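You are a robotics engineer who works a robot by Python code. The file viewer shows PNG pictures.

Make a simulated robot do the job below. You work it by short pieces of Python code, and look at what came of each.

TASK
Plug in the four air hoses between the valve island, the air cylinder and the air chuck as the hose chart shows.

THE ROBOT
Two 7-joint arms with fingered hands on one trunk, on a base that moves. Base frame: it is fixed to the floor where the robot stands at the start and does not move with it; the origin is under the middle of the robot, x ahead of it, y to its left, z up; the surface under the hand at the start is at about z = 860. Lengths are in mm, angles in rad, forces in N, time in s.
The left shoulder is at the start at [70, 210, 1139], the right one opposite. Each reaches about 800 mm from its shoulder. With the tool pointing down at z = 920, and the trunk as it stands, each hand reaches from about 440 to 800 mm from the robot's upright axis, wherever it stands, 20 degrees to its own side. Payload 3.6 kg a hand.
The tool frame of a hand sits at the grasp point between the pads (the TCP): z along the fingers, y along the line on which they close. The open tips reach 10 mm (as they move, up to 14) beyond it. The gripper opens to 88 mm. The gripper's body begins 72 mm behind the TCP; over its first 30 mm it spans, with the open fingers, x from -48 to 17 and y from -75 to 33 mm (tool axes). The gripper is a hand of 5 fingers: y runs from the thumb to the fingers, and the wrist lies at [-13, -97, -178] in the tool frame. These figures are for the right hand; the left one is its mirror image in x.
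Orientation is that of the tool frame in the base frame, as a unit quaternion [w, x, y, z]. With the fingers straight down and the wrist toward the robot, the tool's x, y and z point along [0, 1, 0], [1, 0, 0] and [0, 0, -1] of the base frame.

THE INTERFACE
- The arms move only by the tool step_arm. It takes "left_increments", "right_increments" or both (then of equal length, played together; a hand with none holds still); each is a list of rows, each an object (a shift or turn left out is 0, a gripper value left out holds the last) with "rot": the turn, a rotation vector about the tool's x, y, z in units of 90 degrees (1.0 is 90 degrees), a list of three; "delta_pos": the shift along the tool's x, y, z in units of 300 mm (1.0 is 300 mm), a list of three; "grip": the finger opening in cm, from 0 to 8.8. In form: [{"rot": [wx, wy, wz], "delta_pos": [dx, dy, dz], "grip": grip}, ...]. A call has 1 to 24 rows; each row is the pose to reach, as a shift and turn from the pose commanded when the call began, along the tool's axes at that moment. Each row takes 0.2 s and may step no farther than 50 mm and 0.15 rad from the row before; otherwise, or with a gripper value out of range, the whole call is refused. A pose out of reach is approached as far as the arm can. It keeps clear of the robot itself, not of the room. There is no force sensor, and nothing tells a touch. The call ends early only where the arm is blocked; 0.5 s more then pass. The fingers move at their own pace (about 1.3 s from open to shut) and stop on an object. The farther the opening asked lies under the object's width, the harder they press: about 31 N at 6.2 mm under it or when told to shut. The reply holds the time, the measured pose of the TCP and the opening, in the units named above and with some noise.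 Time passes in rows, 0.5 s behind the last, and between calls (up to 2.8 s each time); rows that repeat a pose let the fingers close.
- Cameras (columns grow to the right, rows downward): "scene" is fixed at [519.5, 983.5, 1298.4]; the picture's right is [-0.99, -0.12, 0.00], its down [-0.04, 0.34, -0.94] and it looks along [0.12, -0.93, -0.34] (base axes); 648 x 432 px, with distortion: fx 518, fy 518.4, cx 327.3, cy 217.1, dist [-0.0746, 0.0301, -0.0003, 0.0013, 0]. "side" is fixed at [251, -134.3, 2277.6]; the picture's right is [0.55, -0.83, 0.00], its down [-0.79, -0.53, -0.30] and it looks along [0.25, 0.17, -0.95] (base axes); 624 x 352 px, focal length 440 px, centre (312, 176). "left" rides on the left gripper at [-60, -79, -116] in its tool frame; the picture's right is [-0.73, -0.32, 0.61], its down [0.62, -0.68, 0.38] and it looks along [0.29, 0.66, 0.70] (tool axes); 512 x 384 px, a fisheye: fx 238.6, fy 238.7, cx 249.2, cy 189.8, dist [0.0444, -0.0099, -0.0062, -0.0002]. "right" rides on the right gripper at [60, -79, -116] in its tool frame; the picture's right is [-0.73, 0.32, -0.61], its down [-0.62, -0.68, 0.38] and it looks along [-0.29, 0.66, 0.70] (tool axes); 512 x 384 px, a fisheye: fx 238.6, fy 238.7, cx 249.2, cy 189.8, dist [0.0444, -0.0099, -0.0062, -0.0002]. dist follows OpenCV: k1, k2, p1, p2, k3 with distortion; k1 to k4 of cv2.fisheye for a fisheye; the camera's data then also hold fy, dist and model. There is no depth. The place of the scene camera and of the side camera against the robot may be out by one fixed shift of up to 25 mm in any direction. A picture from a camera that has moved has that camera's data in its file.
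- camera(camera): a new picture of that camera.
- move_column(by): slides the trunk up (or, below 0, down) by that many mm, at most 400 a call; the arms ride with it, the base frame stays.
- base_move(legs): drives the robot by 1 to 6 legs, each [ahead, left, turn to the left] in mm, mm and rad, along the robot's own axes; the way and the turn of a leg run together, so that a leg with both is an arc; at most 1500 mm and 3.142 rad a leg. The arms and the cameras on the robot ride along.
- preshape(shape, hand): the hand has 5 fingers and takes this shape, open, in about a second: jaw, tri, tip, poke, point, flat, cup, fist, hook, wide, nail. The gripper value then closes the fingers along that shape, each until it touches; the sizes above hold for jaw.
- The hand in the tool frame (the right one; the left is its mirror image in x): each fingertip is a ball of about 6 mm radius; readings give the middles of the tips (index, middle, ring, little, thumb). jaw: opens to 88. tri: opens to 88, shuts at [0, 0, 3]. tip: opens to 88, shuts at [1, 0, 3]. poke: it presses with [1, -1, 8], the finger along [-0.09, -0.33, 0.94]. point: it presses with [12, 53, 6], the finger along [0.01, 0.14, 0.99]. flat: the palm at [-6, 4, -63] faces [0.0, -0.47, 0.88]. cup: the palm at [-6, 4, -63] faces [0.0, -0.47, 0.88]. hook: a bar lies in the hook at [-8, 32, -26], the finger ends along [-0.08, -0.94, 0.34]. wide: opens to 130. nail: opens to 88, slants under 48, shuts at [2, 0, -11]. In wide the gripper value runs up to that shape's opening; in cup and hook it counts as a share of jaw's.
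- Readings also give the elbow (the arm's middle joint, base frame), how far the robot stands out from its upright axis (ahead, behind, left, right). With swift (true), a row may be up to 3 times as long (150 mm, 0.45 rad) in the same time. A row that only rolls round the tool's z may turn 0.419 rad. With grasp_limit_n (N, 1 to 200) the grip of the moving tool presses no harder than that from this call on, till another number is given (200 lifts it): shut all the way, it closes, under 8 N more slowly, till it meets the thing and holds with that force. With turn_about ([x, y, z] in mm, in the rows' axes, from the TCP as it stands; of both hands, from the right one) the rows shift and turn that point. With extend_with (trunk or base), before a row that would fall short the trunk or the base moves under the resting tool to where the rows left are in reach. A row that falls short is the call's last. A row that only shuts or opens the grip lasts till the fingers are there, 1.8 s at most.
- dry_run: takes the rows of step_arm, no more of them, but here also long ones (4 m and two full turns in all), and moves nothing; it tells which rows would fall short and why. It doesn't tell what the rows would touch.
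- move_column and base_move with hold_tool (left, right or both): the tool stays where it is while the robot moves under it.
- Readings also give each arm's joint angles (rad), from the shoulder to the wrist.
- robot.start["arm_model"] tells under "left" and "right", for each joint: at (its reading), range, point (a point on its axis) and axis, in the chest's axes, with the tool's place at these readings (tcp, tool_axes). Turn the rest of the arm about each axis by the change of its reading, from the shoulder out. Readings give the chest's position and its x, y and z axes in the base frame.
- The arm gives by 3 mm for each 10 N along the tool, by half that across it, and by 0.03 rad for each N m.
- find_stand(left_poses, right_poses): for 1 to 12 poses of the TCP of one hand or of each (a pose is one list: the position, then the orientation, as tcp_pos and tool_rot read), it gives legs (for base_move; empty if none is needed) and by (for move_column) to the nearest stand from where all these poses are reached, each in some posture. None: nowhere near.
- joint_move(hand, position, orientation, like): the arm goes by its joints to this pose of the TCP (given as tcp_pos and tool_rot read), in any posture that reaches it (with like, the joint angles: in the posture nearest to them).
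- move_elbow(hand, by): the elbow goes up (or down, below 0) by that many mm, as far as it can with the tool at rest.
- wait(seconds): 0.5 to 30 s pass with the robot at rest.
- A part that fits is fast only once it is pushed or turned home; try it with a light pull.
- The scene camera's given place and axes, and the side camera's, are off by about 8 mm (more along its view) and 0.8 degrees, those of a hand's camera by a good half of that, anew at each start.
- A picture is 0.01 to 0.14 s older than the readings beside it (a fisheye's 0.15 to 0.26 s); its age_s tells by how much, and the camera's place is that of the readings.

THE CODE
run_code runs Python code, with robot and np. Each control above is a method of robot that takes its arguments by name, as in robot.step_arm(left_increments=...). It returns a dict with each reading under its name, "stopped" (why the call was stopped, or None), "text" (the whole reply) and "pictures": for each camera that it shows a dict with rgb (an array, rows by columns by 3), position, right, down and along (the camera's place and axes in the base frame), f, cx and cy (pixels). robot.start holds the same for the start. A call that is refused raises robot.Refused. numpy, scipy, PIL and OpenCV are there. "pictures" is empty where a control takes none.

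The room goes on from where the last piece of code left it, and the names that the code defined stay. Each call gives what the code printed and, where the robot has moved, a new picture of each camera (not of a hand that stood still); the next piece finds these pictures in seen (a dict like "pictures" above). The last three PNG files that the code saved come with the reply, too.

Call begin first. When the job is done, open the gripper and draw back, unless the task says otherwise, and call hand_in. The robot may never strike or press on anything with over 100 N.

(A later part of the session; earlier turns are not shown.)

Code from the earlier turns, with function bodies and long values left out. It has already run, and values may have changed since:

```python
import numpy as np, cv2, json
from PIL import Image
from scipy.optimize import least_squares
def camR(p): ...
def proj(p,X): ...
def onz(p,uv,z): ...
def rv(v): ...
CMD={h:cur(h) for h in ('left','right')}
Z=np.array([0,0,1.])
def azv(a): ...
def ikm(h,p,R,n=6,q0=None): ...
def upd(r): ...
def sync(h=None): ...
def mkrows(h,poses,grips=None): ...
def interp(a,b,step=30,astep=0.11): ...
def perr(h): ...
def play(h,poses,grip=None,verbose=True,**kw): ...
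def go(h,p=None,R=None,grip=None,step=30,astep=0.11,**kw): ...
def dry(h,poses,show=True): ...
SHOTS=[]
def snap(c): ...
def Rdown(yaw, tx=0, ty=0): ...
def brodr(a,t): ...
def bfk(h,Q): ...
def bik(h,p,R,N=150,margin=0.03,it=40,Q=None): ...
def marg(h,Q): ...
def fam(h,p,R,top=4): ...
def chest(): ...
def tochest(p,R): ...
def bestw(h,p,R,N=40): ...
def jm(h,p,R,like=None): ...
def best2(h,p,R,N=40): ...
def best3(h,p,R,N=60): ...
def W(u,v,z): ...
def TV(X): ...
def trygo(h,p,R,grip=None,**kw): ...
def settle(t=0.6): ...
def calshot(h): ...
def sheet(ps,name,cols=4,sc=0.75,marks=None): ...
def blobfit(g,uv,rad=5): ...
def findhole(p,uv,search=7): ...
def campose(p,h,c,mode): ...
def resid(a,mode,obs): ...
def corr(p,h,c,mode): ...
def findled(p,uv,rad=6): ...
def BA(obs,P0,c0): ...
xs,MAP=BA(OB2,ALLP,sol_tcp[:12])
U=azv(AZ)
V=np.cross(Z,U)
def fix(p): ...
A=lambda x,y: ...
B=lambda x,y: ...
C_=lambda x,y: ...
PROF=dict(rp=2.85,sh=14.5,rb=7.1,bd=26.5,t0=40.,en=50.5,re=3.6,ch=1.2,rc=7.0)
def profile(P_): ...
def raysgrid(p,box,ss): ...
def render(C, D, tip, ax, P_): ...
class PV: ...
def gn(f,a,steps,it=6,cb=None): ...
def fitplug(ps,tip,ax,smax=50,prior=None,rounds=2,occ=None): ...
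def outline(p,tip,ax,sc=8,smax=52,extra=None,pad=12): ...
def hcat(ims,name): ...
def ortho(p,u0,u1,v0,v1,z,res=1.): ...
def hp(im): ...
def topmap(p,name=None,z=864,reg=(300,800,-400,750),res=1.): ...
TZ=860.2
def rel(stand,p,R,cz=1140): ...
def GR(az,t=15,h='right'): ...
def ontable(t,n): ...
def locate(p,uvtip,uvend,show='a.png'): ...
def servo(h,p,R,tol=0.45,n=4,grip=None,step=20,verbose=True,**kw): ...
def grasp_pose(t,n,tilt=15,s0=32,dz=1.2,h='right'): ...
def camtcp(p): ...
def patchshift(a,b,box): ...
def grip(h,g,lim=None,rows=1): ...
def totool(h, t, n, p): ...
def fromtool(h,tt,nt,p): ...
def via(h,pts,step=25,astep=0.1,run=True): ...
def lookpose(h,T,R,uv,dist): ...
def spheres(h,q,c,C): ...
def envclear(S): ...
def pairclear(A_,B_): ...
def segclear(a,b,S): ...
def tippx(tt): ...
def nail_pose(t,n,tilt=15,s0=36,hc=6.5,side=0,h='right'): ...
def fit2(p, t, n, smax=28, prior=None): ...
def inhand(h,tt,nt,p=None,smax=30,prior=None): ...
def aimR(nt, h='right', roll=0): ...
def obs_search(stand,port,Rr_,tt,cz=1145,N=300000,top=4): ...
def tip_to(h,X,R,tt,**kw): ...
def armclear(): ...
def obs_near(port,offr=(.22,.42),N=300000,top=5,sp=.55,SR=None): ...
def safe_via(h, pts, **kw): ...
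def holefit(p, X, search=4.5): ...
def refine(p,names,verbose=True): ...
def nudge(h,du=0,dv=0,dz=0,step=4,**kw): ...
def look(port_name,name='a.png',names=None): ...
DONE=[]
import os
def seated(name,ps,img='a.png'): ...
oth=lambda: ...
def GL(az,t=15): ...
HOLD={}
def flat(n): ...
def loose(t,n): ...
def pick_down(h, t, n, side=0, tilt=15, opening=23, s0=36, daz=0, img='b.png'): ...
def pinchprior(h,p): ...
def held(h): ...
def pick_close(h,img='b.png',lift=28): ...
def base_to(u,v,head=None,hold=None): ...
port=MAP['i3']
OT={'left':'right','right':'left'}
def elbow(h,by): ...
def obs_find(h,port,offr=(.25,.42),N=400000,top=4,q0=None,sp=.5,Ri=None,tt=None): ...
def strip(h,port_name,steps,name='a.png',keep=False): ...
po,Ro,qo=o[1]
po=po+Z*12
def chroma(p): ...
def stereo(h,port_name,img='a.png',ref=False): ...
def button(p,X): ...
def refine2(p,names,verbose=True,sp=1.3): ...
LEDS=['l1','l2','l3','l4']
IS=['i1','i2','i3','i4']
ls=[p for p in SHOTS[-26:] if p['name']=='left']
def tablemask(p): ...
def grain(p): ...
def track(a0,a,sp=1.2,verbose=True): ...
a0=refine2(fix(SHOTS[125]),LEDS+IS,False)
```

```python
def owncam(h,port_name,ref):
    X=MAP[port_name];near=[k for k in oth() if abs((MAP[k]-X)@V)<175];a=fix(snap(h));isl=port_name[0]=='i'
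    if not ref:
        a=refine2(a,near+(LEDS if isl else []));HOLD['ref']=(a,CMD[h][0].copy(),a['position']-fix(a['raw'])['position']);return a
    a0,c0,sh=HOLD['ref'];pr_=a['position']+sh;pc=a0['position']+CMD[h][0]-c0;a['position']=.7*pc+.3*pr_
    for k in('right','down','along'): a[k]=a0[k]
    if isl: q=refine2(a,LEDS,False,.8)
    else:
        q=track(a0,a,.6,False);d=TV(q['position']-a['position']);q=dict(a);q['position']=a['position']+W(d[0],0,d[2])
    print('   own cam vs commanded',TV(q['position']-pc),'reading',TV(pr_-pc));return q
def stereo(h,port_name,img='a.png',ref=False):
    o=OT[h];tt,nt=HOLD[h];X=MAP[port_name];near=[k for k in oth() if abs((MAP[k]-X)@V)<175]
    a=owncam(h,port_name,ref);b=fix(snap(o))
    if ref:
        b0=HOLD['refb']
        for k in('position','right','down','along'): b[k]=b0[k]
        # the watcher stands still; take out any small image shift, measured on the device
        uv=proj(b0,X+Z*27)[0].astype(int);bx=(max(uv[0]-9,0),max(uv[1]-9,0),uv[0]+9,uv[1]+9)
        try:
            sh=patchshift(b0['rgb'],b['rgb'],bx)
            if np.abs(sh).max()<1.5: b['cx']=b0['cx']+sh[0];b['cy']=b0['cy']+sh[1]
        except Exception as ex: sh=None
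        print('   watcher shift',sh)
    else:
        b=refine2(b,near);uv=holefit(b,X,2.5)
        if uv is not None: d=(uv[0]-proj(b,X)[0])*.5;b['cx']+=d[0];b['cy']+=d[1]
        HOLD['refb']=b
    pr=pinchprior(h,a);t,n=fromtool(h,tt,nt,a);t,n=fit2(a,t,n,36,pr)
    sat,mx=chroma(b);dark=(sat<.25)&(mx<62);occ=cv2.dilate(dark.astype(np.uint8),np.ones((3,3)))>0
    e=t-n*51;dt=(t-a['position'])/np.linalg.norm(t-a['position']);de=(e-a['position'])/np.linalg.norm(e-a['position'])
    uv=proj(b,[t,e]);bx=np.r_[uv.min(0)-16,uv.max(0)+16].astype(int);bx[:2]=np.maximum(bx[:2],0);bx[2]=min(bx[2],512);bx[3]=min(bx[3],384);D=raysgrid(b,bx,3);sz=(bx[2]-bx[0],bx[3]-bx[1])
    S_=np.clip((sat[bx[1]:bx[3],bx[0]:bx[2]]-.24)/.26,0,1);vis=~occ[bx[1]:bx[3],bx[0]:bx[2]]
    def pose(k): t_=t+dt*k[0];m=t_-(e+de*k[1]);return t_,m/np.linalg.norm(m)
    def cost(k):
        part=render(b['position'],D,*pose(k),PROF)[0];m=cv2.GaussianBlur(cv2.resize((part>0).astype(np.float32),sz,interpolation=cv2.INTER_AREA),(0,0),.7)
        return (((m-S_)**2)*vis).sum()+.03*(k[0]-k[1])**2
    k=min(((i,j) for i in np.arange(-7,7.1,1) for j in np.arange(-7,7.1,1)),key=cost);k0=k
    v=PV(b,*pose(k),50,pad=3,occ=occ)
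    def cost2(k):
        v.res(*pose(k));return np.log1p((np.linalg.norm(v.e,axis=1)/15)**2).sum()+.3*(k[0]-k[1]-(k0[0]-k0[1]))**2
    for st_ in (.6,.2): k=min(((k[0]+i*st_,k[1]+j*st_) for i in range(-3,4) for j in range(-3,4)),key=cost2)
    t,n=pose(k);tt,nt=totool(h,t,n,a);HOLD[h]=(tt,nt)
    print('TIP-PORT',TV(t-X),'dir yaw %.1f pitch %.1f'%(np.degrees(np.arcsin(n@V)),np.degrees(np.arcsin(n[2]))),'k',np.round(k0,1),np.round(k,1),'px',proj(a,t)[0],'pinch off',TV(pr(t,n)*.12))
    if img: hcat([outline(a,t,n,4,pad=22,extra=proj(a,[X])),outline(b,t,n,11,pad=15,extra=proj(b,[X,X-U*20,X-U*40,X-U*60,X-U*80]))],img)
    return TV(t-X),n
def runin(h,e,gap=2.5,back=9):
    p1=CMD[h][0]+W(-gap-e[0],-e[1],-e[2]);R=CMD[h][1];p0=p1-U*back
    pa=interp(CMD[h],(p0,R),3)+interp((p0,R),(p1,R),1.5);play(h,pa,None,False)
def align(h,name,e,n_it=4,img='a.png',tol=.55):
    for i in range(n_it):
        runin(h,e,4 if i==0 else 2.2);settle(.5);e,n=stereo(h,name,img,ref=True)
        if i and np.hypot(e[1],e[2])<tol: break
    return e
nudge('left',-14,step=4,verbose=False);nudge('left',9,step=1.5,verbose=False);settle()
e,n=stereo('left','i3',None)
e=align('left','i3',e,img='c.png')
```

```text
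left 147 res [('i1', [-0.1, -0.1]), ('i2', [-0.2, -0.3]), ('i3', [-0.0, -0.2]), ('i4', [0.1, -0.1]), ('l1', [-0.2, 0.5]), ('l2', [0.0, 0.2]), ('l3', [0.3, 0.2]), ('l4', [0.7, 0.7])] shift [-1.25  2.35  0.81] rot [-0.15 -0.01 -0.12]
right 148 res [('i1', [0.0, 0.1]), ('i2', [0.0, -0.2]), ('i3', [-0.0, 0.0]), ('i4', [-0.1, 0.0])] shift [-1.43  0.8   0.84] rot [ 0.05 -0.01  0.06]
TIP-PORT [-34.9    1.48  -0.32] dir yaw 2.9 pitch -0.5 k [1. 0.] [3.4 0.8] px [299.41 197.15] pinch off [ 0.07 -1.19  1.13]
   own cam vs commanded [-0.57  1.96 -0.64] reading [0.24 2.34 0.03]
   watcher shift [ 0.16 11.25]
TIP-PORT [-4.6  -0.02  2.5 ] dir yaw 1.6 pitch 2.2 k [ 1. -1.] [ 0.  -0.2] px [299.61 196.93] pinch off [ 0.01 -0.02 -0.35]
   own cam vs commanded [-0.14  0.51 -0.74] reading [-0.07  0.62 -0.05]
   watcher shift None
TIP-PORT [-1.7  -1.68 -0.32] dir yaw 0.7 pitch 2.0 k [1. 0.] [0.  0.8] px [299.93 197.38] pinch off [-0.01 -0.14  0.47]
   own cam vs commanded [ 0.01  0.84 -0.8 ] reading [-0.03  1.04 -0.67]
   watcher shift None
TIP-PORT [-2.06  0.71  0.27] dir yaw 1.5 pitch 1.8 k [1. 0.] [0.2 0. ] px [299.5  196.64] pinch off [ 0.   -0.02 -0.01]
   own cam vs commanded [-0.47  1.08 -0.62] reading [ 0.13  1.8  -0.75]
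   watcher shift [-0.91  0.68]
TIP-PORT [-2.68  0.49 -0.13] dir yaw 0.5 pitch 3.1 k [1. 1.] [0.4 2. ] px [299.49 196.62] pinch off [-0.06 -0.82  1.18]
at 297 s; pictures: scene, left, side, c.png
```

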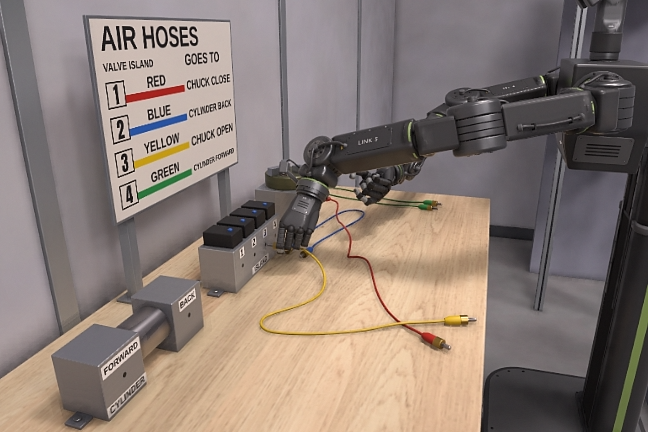

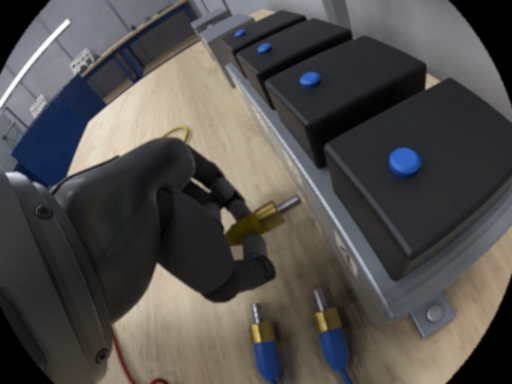

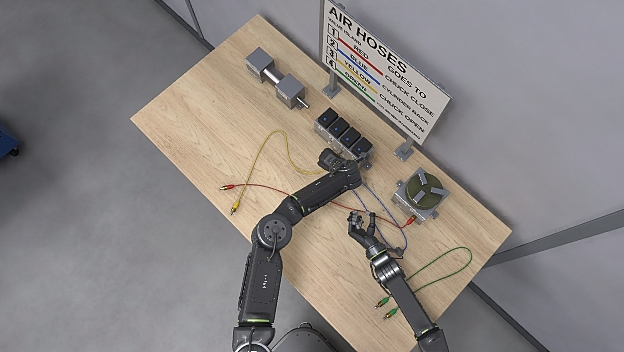

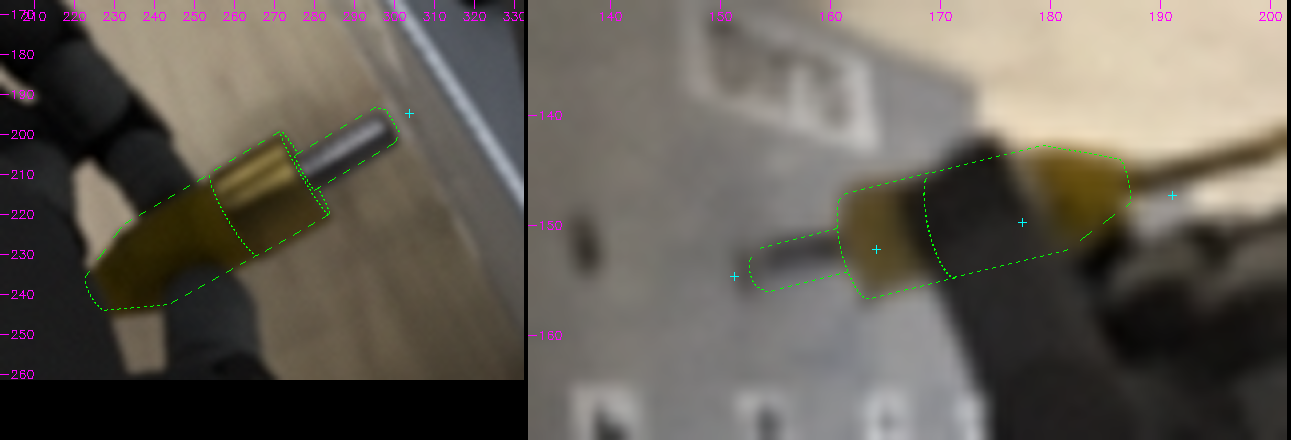

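```python
P3=CMD['left'][0]-U*(e[0]+3)
strip('left','i3',[4,2,2],'a.png')
```

```text
cmd U 1.3 lag 1.0 err [ 1.49  2.35 -0.54] open 8.3
cmd U 3.3 lag -0.6 err [-0.78  2.71  1.36] open 8.4
cmd U 5.3 lag -1.6 err [-1.84  2.57  0.96] open 8.3
at 300 s; pictures: scene, left, side, a.png
```

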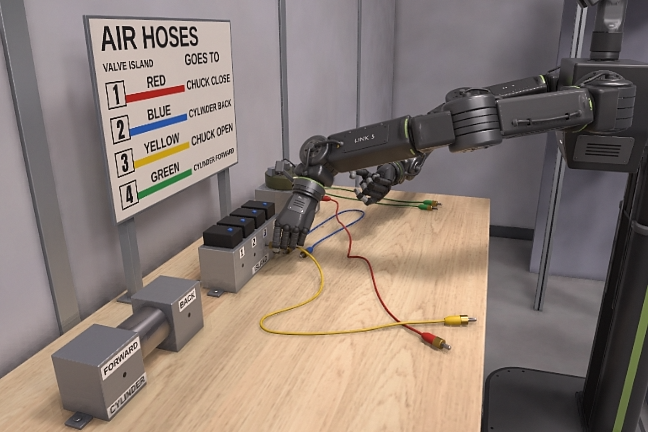

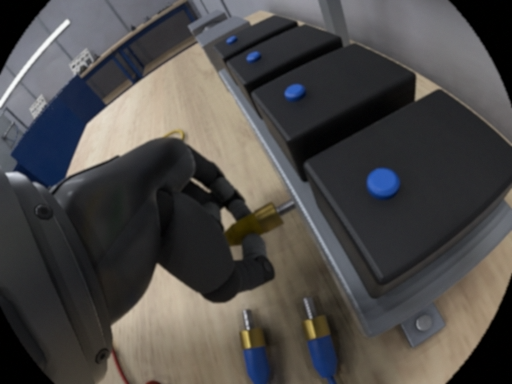

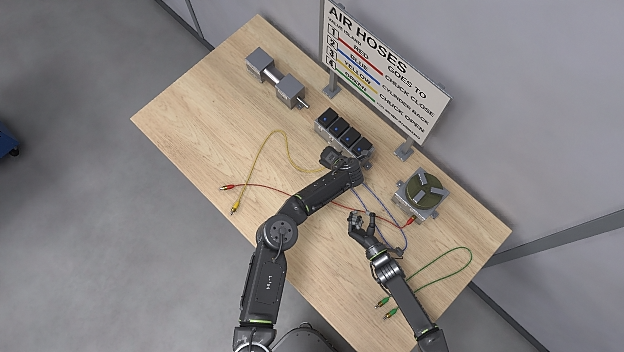

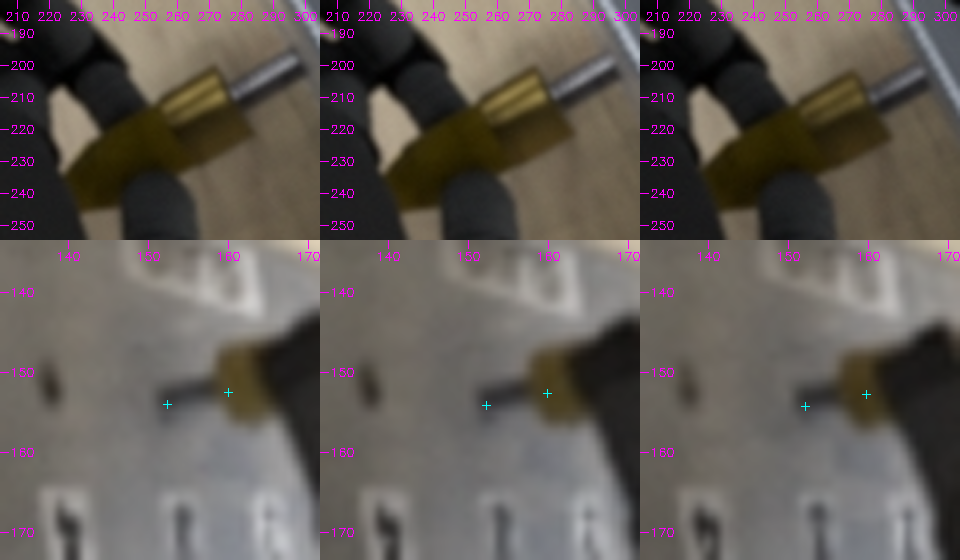

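```python
strip('left','i3',[5],'b.png');grip('left',0,25,2)
strip('left','i3',[5,3,2.5],'b.png',keep=True)
```

```text
cmd U 10.3 lag -1.9 err [-1.42  1.82 -0.14] open 7.1
grip None 6.6 [[-3.4, 7.8, -9.9], [7.1, -2.4, -48.6], [-2.1, -10.9, -12.7]] err [-1.22  1.85 -0.44]
cmd U 15.3 lag -4.5 err [-3.61  3.13 -0.34] open 6.9
cmd U 18.3 lag -2.8 err [-2.77  2.7  -0.54] open 6.9
cmd U 20.8 lag -6.1 err [-7.    2.7   0.76] open 6.9
at 305 s; pictures: scene, left, side, b.png
```

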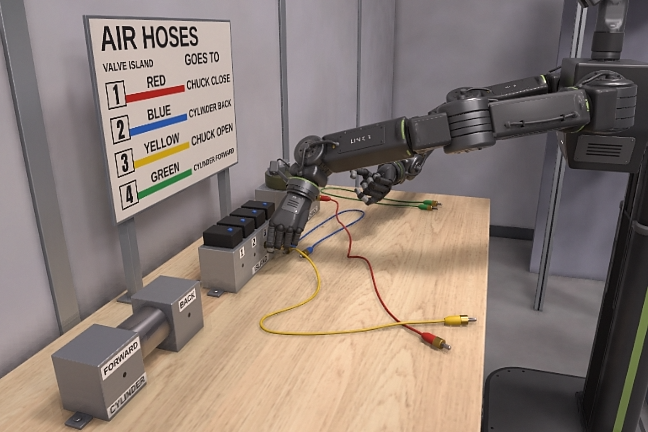

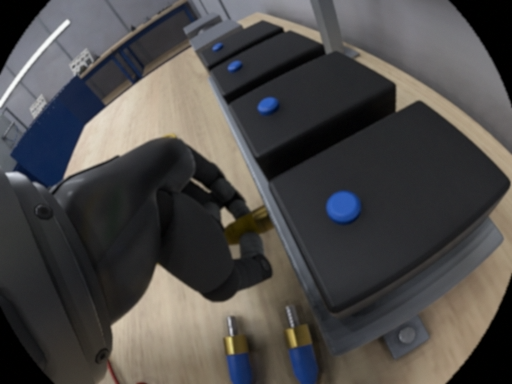

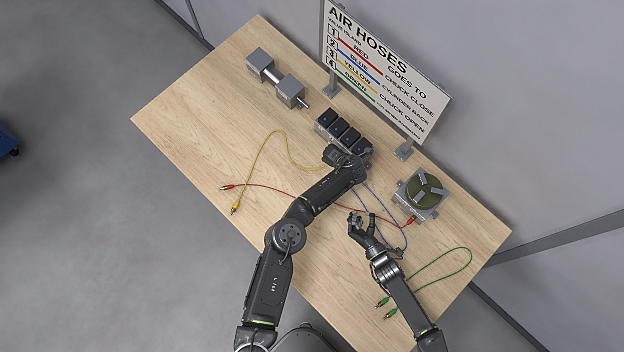

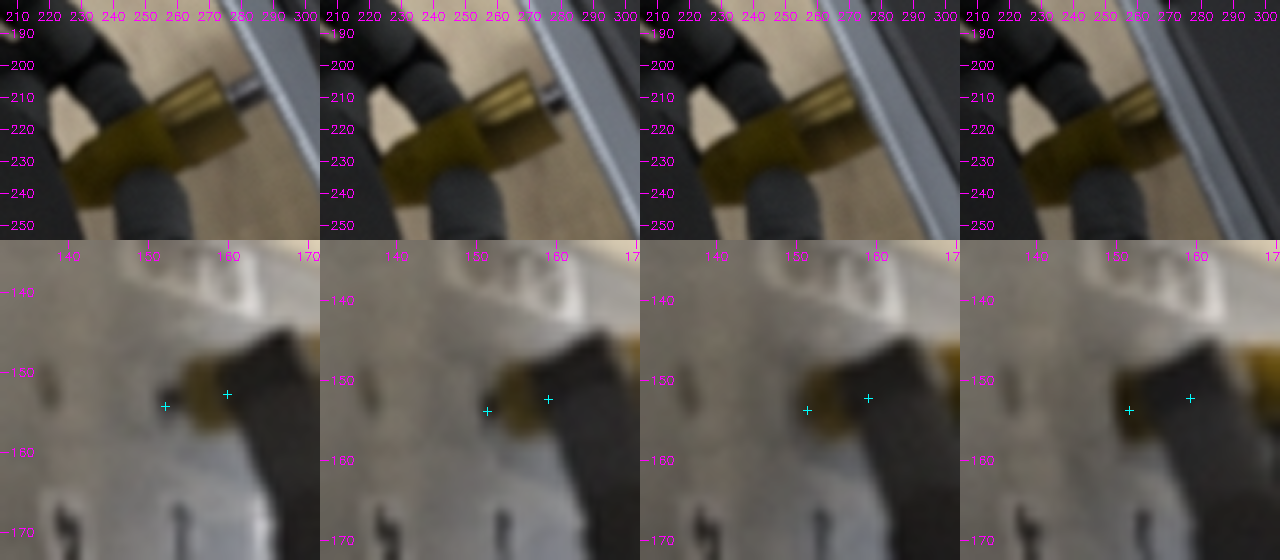

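```python
def finish(h,name,img='a.png',cmd_neutral=16.5):
    u=(CMD[h][0]-P3)@U-3
    nudge(h,cmd_neutral-u,step=1.5,verbose=False);grip(h,0,8,2)
    strip(h,name,[None,-5],'tmp.png');i1=np.array(Image.open('tmp.png'));os.remove('tmp.png')
    nudge(h,4,step=2,verbose=False);grip(h,25,200,2)
    nudge(h,-6,0,25,step=6,verbose=False);nudge(h,-50,0,20,step=15,verbose=False);settle()
    DONE.append(name);X=MAP[name];near=[k for k in oth() if abs((MAP[k]-X)@V)<175]
    a=refine2(fix(snap(h)),near+(LEDS if name[0]=='i' else []),False);b=refine2(fix(snap(OT[h])),near,False)
    seated(name,[a,b],'tmp.png');i2=np.array(Image.open('tmp.png'));os.remove('tmp.png');hcat([i1,i2],img)
finish('left','i3','c.png')
```

```text
grip None 7.4 [[-2.7, 9.2, -9.9], [7.1, -2.4, -48.6], [-2.9, -12.3, -12.5]] err [-1.05  2.69  0.56]
cmd U 16.5 lag -1.7 err [-1.05  2.69  0.56] open 7.4
cmd U 11.5 lag 0.8 err [1.13 1.37 0.06] open 7.3
grip None 25.7 [[-1.0, 19.1, -11.2], [7.0, -2.6, -40.1], [-2.1, -18.7, -12.5]] err [-1.15  0.86 -0.44]
left collar gap -0.50 mm
right collar gap -1.00 mm
at 315 s; pictures: scene, left, side, c.png
```

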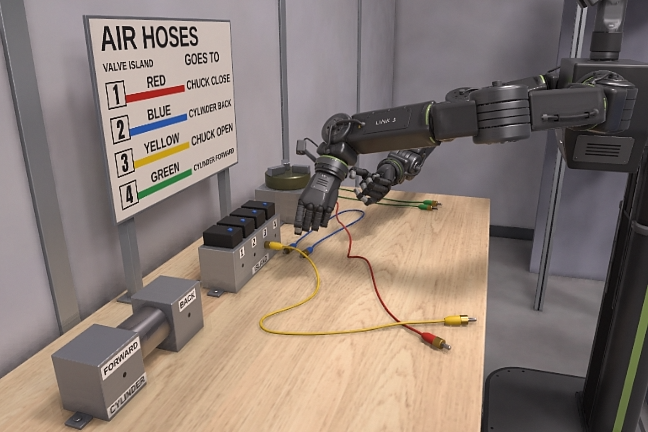

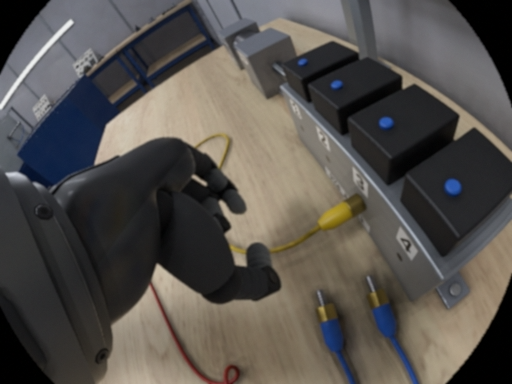

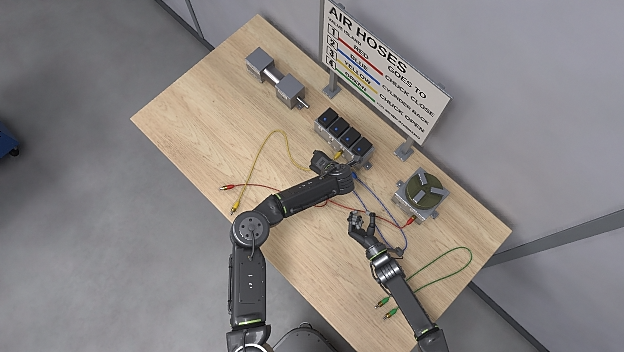

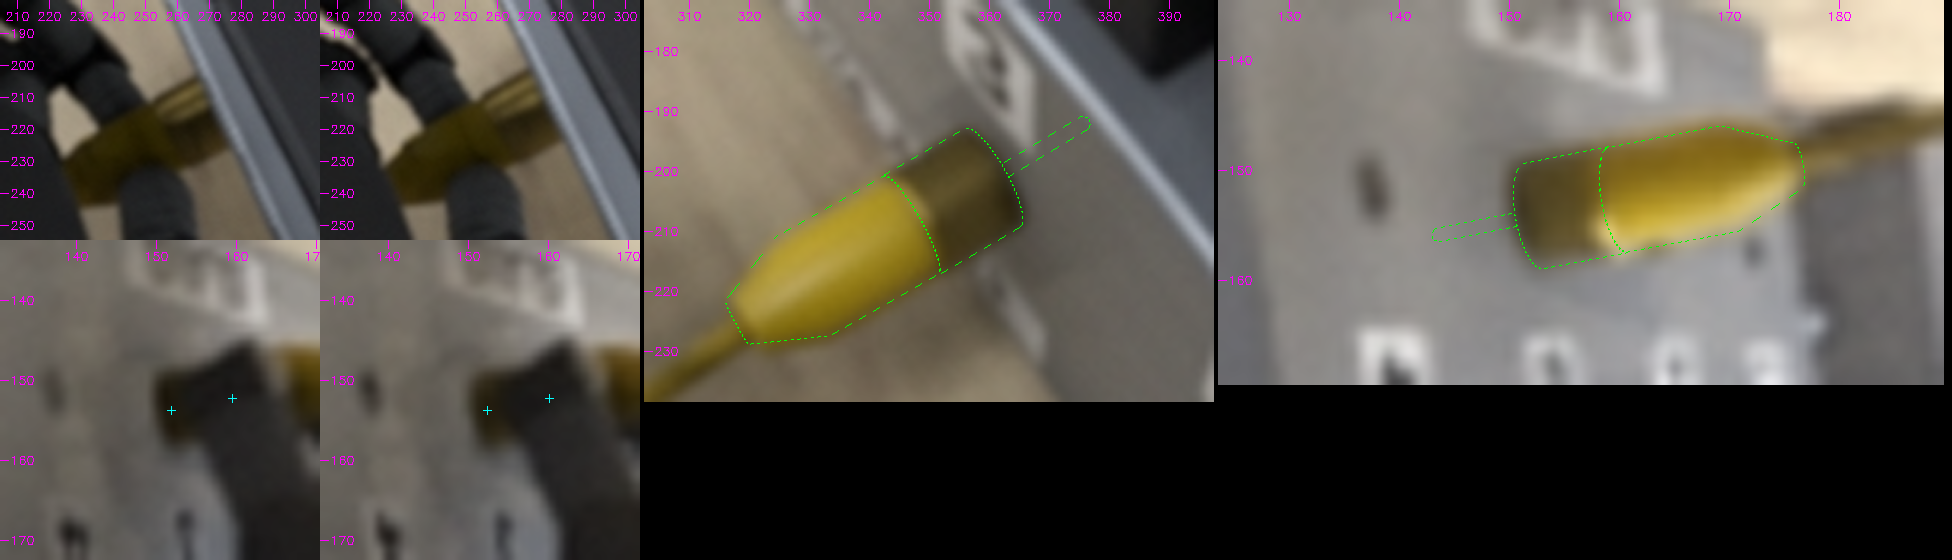

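```python
OBSR=(po-port,Ro)
safe_via('right',[(CMD['right'][0]+W(-60,-120,110),CMD['right'][1])])
via('left',[(W(520,200,1000),GL(320,15)),(W(420,180,1000),GL(250,15))])
base_to(20,-90)
settle();im=topmap(snap('side'),'a.png')
for az in (190,200,210): print(az,[round(float(bestw('left',W(358,340,856),GL(az,tl))[0]),2) for tl in (10,15)])
```

```text
path clear env 70 other 70
right at [ 513.1 -194.2 1094.1] err [ 0.76 -4.02 -3.08] [-0.15  0.12 -0.08] open 27.6 q [ 1.02  0.3  -1.14  1.84 -2.11  0.42  0.9 ]
left at [ 443.5  104.7 1001.3] err [-1.67  1.61  1.3 ] [ 0.01 -0.01 -0.03] open 25.6 q [ 1.98  1.85 -1.85  1.83  1.94 -1.18 -0.32]
base None U,V 21 -87 head -10.2 chest z 1162.1 L [ 407.36  369.76 1000.7 ] R [ 528.89   89.6  1094.4 ]
190 [0.19, 0.13]
200 [0.34, 0.23]
210 [0.47, 0.39]
at 325 s; pictures: scene, right, left, side, a.png
```

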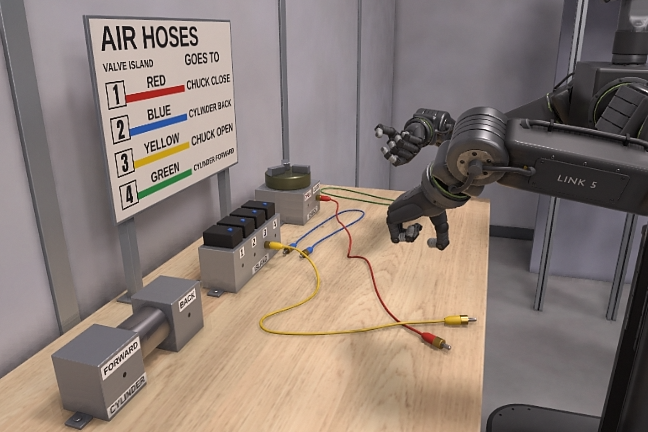

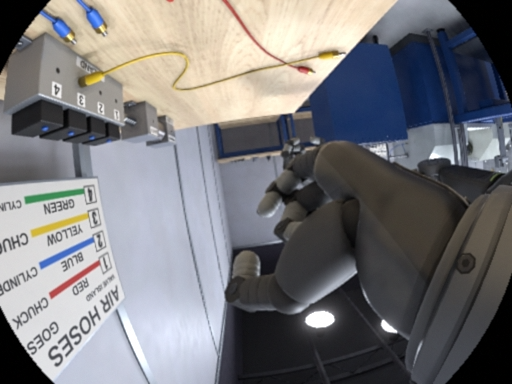

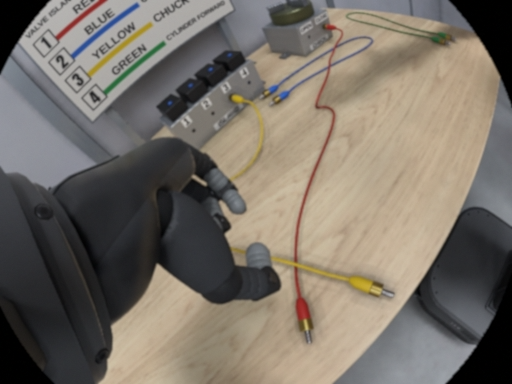

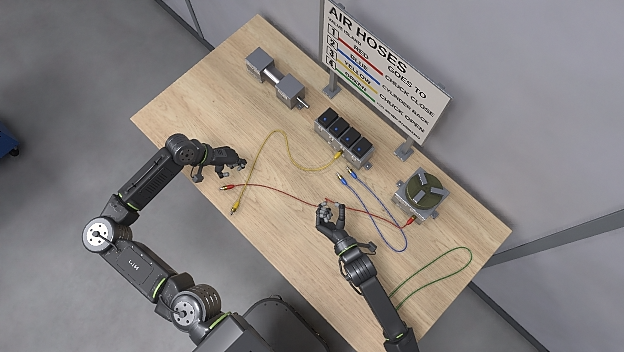

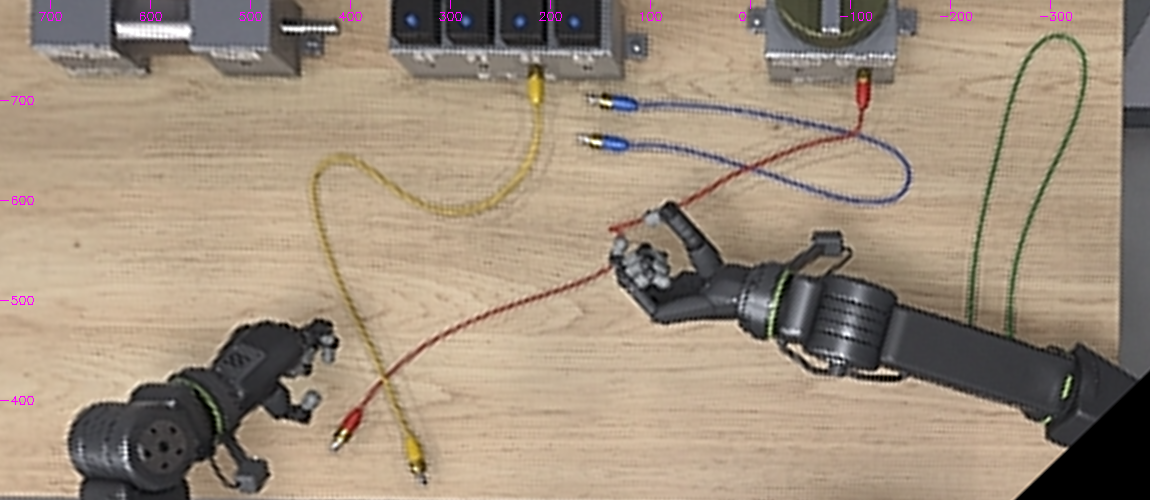

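```python
g0=fix(snap('left'));t=onz(g0,(394,295),TZ+7);b_=onz(g0,(351,280),TZ+7);n=flat(t-b_);print(TV(t),np.degrees(np.arctan2(n@V,n@U)))
def hover_locate(h,t,n,tilt=15,z=60,opening=24):
    gp,gR=nail_pose(t,n,tilt,h=h)
    if not safe_via(h,[(gp+Z*z,gR)],need=8): return None
    grip(h,opening);settle(.5);g1=fix(snap(h));t1,n1=fit2(g1,t,n,50,loose);print('found',TV(t1),'az %.1f pitch %.1f'%(np.degrees(np.arctan2(n1@V,n1@U)),np.degrees(np.arcsin(n1[2]))))
    return t1,n1
t,n=hover_locate('left',t,n)
r_=pick_down('left',t,n,opening=24)
```

```text
[316.02 319.85 867.2 ] -161.5833288184613
path clear env 55 other 217
left at [401.4 265.7 916.6] err [-0.81  1.57  1.04] [-0.07 -0.03 -0.03] open 25.6 q [ 1.86  1.71 -2.06  1.75  2.2  -1.39 -1.23]
grip None 25.3 [[-2.2, 18.2, -11.0], [7.0, -2.6, -40.1], [-2.1, -18.7, -12.5]] err [-0.97  1.42  1.04]
found [316.45 324.26 873.4 ] az -172.7 pitch 24.0
moved by [ 0.85 -3.22 -6.98] az -159.5 pitch -2.9
command offset [ 0.56 -0.9  -0.95]
left at [404.  266.8 854.7] err [0.13 1.51 2.4 ] [0.01 0.01 0.41] open 24.7 q [ 1.72  1.63 -2.15  1.68  2.26 -1.19 -1.37]
in tool [-38.06   0.06  -2.72] [-0.97 -0.06  0.24] [[-2.2, 18.2, -11.0], [-1.9, -18.3, -12.1]]
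at 333 s; pictures: scene, left, side, b.png
```

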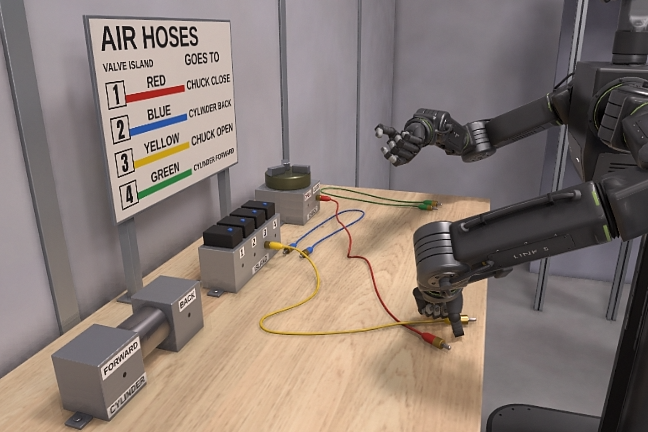

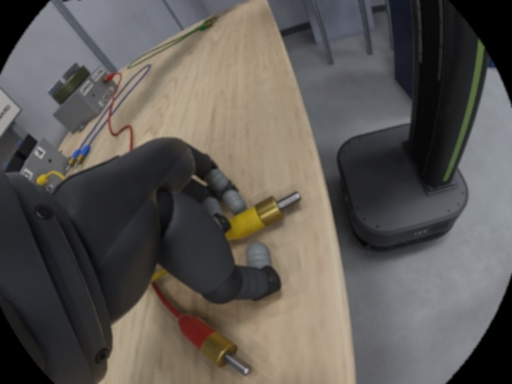

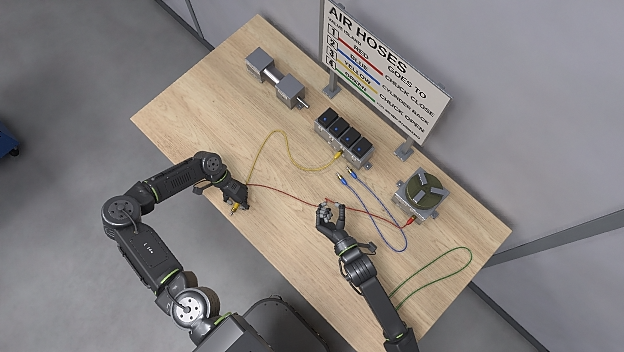

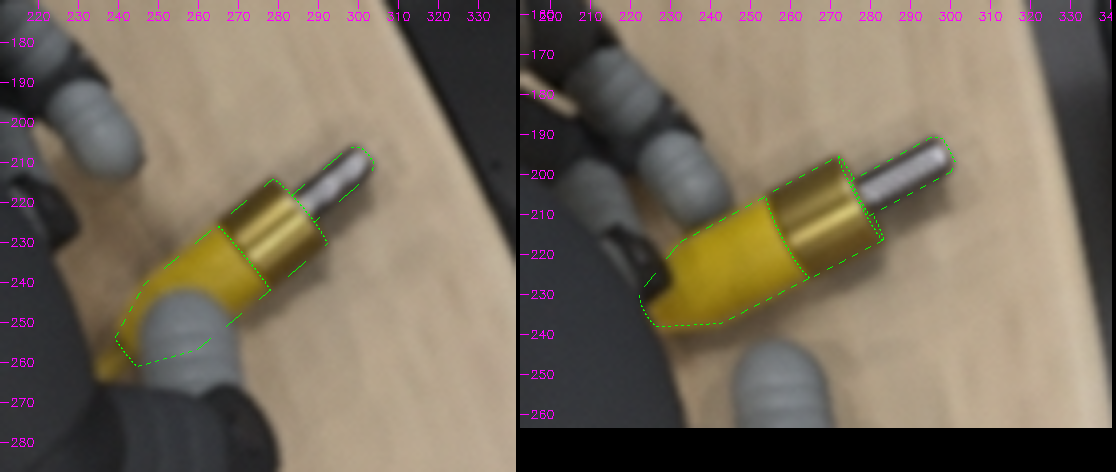

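```python
pick_close('left','c.png')
via('left',[(W(385,280,898),GL(245,15)),(W(400,255,900),GL(268,15))],step=14,astep=.07)
base_to(25,-370)
hcat([held('left')],'a.png')
```

```text
grip None 12.2 [[-2.6, 10.0, -9.3], [7.0, -2.6, -40.1], [-2.3, -14.0, -12.3]] err [-1.13  0.82  3.  ]
in hand tip [-37.9   -5.06  -2.64] px [303.56 200.45] yaw -3.2 pitch 15.1 finger offs [[12.3, 2.4], [-11.0, -0.2]] open 9.8
grip None 8.4 [[-2.7, 9.3, -9.7], [6.5, -3.0, -45.6], [-2.3, -13.3, -10.9]] err [0.19 1.36 0.5 ]
in hand tip [-38.17  -4.18  -2.65] px [303.21 199.08] yaw -2.7 pitch 13.9 finger offs [[11.8, 1.8], [-10.8, 0.5]] open 8.4
left at [438.9 182.5 898.8] err [ 0.19  2.06 -1.2 ] [0.23 0.11 0.11] open 8.1 q [ 1.56  1.82 -1.92  2.3   1.16 -0.63  0.67]
base None U,V 27 -367 head -10.1 chest z 1162.3 L [402.43 -18.81 898.7 ] R [ 532.3  -185.11 1093.6 ]
in hand tip [-38.13  -4.63  -2.3 ] px [303.78 199.88] yaw -4.1 pitch 13.5 finger offs [[11.3, 1.3], [-10.2, 0.0]] open 8.1
at 343 s; pictures: scene, right, left, side, c.png, a.png
```

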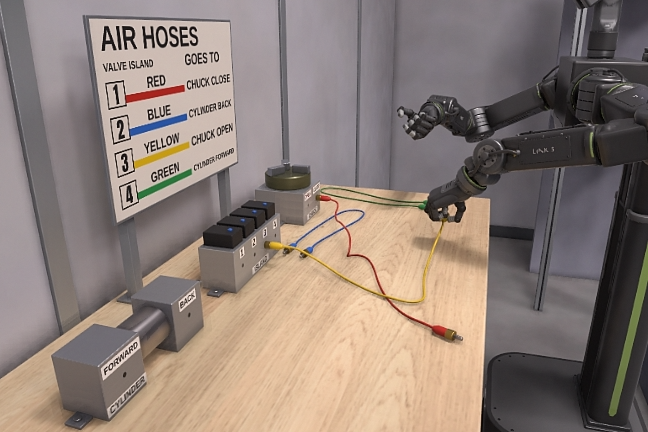

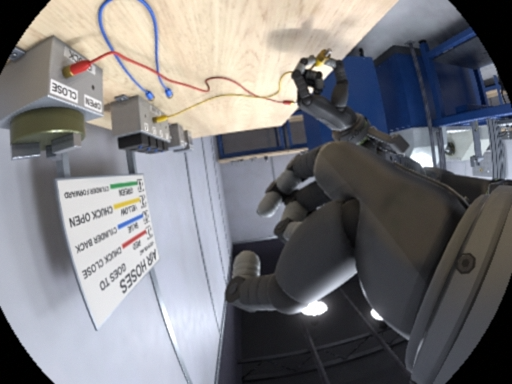

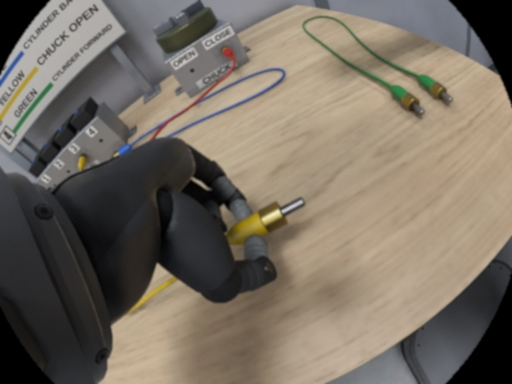

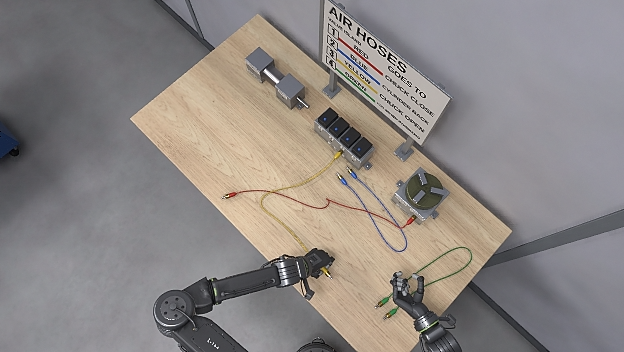

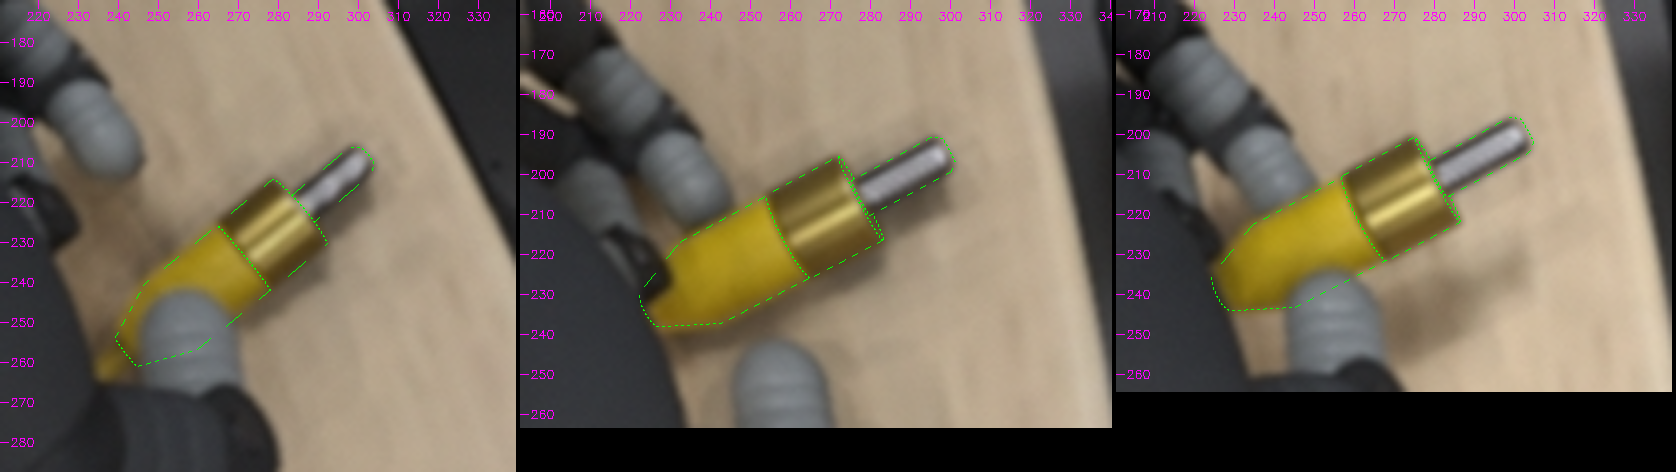

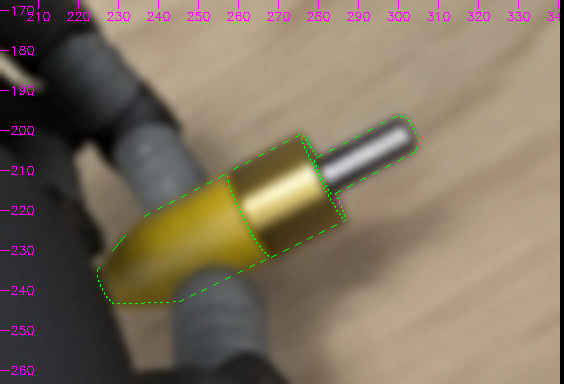

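```python
base_to(35,-520,hold='left')
safe_via('right',[(CMD['right'][0]+W(-20,-60,0),CMD['right'][1])])
port=MAP['open'];tt,nt=HOLD['left'];Ri=aimR(nt,'left')
way=[(W(450,-50,905),GL(310,15)),(W(540,-55,905),GL(348,15)),(port-U*90-Ri@tt,Ri),(port-U*50-Ri@tt,Ri)]
print(via('left',way+[(port+U*20-Ri@tt,Ri)],run=False))
if safe_via('left',way,step=14,astep=.07):
    grip('left',0,16,2);held('left')
    po,Ro=port+OBSR[0]+Z*30,OBSR[1]
    safe_via('right',[(po+W(-30,-40,30),Ro),(po,Ro)]);armclear()
```

```text
base None U,V 35 -522 head -10.4 chest z 1160.2 L [403.58 -24.7  898.9 ] R [ 540.08 -343.62 1095.  ]
path clear env 179 other 306
right at [ 440.  -488.3 1092.2] err [-0.73  0.73 -2.8 ] [0. 0. 0.] open 27.6 q [ 0.98  0.5  -1.12  2.03 -2.05  0.4   0.9 ]
True
path clear env 31 other 173
left at [ 615.1 -149.5  893.8] err [-1.1   2.25  2.19] [ 0.25 -0.16 -0.  ] open 8.6 q [ 1.57  0.94 -1.89  1.28  0.97 -1.39  2.22]
grip None 8.0 [[-2.7, 9.3, -9.7], [7.0, -2.0, -49.7], [-2.7, -12.5, -11.0]] err [-0.85  1.32  1.89]
in hand tip [-37.91  -2.83  -2.57] px [301.84 197.75] yaw -2.6 pitch 15.0 finger offs [[10.5, 2.3], [-11.3, 0.8]] open 8.0
path clear env 91 other 27
right at [ 547.1 -331.2 1015.8] err [-1.03 -0.21 -1.45] [-0.11  0.05  0.2 ] open 27.6 q [ 1.42 -0.1  -1.85  1.14 -1.79 -0.24  1.02]
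clear env L 22 R 91 pair 27
at 359 s; pictures: scene, right, left, side
```

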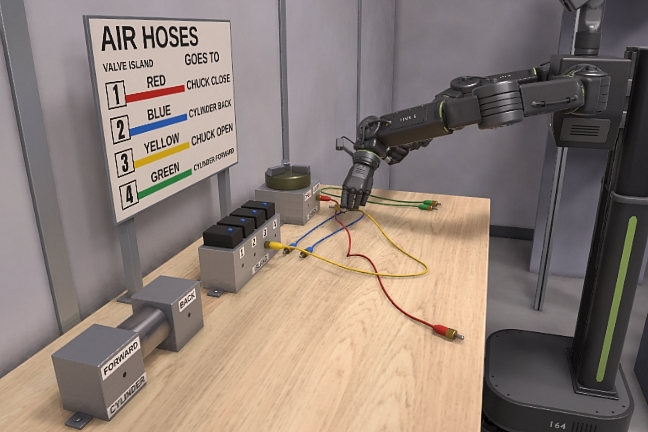

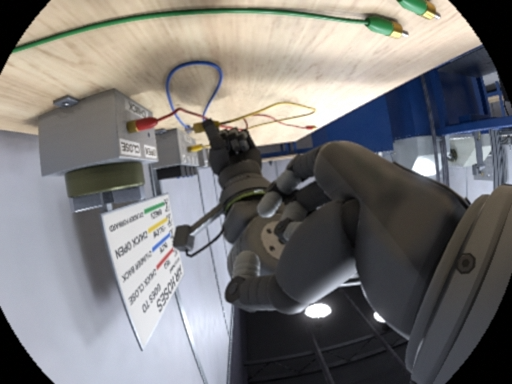

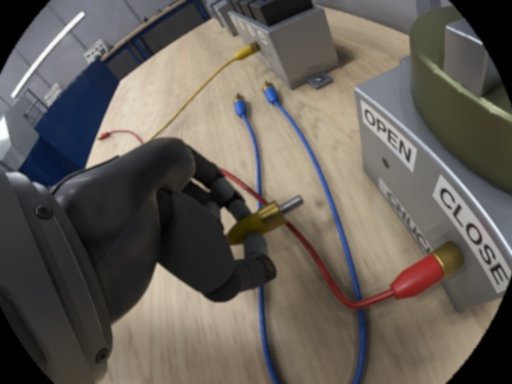

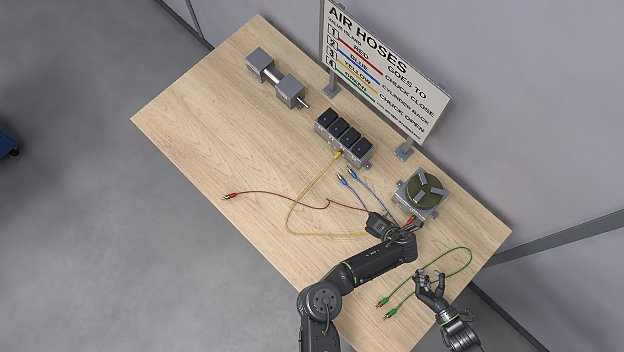

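```python
def anchor(p,name):
    t=MAP[name]+U*15.5;old=dict(PROF);PROF['rp']=.9;PROF['ch']=.5
    try:
        v=PV(p,t,U,50,pad=5)
        def c(k): v.res(t+W(k[0],k[1],0),U);return np.log1p((np.linalg.norm(v.e,axis=1)/15)**2).sum()
        k=(0,0)
        for st_ in (1.2,.4,.12): k=min(((k[0]+i*st_,k[1]+j*st_) for i in range(-2,3) for j in range(-2,3)),key=c)
    finally: PROF.update(old)
    return np.array(k)
ANCH=[]
def owncam(h,port_name,ref):
    X=MAP[port_name];near=[k for k in oth() if abs((MAP[k]-X)@V)<175];a=fix(snap(h));isl=port_name[0]=='i'
    if not ref:
        a=refine2(a,near+(LEDS if isl else []));HOLD['ref']=(a,CMD[h][0].copy(),a['position']-fix(a['raw'])['position'])
        HOLD['anch']=[anchor(a,k) for k in ANCH];print('   anchors',HOLD['anch']);return a
    a0,c0,sh=HOLD['ref'];pr_=a['position']+sh;pc=a0['position']+CMD[h][0]-c0;a['position']=.6*pc+.4*pr_
    for k in('right','down','along'): a[k]=a0[k]
    if isl: q=refine2(a,LEDS,False,.8)
    else:
        q=track(a0,a,.6,False);d=TV(q['position']-a['position']);q=dict(a);q['position']=a['position']+W(d[0],0,d[2])
        if ANCH:
            d=np.mean([anchor(q,k)-r0 for k,r0 in zip(ANCH,HOLD['anch'])],0);print('   anchor shift',d);q['position']=q['position']-V*d[1]
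    print('   own cam vs commanded',TV(q['position']-pc),'reading',TV(pr_-pc));return q
def patchshift(a,b,box):
    # a wide search-free shift, on a patch of the device
    A_=a[box[1]:box[3],box[0]:box[2]].astype(np.float32).mean(2);B_=b.astype(np.float32).mean(2);yy,xx=np.mgrid[box[1]:box[3],box[0]:box[2]].astype(np.float32)
    def hp_(x): x=x-cv2.GaussianBlur(x,(0,0),3);return x/(x.std()+1e-6)
    A_=hp_(A_);k=(0,0)
    c=lambda k:-(A_*hp_(cv2.remap(B_,xx+np.float32(k[0]),yy+np.float32(k[1]),cv2.INTER_CUBIC))).mean()
    for st_ in (.4,.1): k=min(((k[0]+i*st_,k[1]+j*st_) for i in range(-3,4) for j in range(-3,4)),key=c)
    return np.array(k) if c(k)<-.85 else np.zeros(2)
ANCH=['close']
nudge('right',0,-20,0,verbose=False)
nudge('left',12,step=1.5,verbose=False);settle()
e,n=stereo('left','open','b.png')
```

```text
left 186 res [('open', [0.0, 0.0])] shift [-1.07  2.4   1.06] rot [0.05 0.01 0.02]
   anchors [array([-0.8 ,  0.12])]
right 187 res [('open', [-0.1, -0.1])] shift [-1.03  0.63  1.22] rot [ 0.06 -0.01  0.06]
TIP-PORT [-40.54   5.82   0.55] dir yaw 3.7 pitch -3.0 k [0. 1.] [ 1.6 -1.4] px [302.24 197.26] pinch off [-0.01  0.08 -0.15]
at 363 s; pictures: scene, right, left, side, b.png
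```

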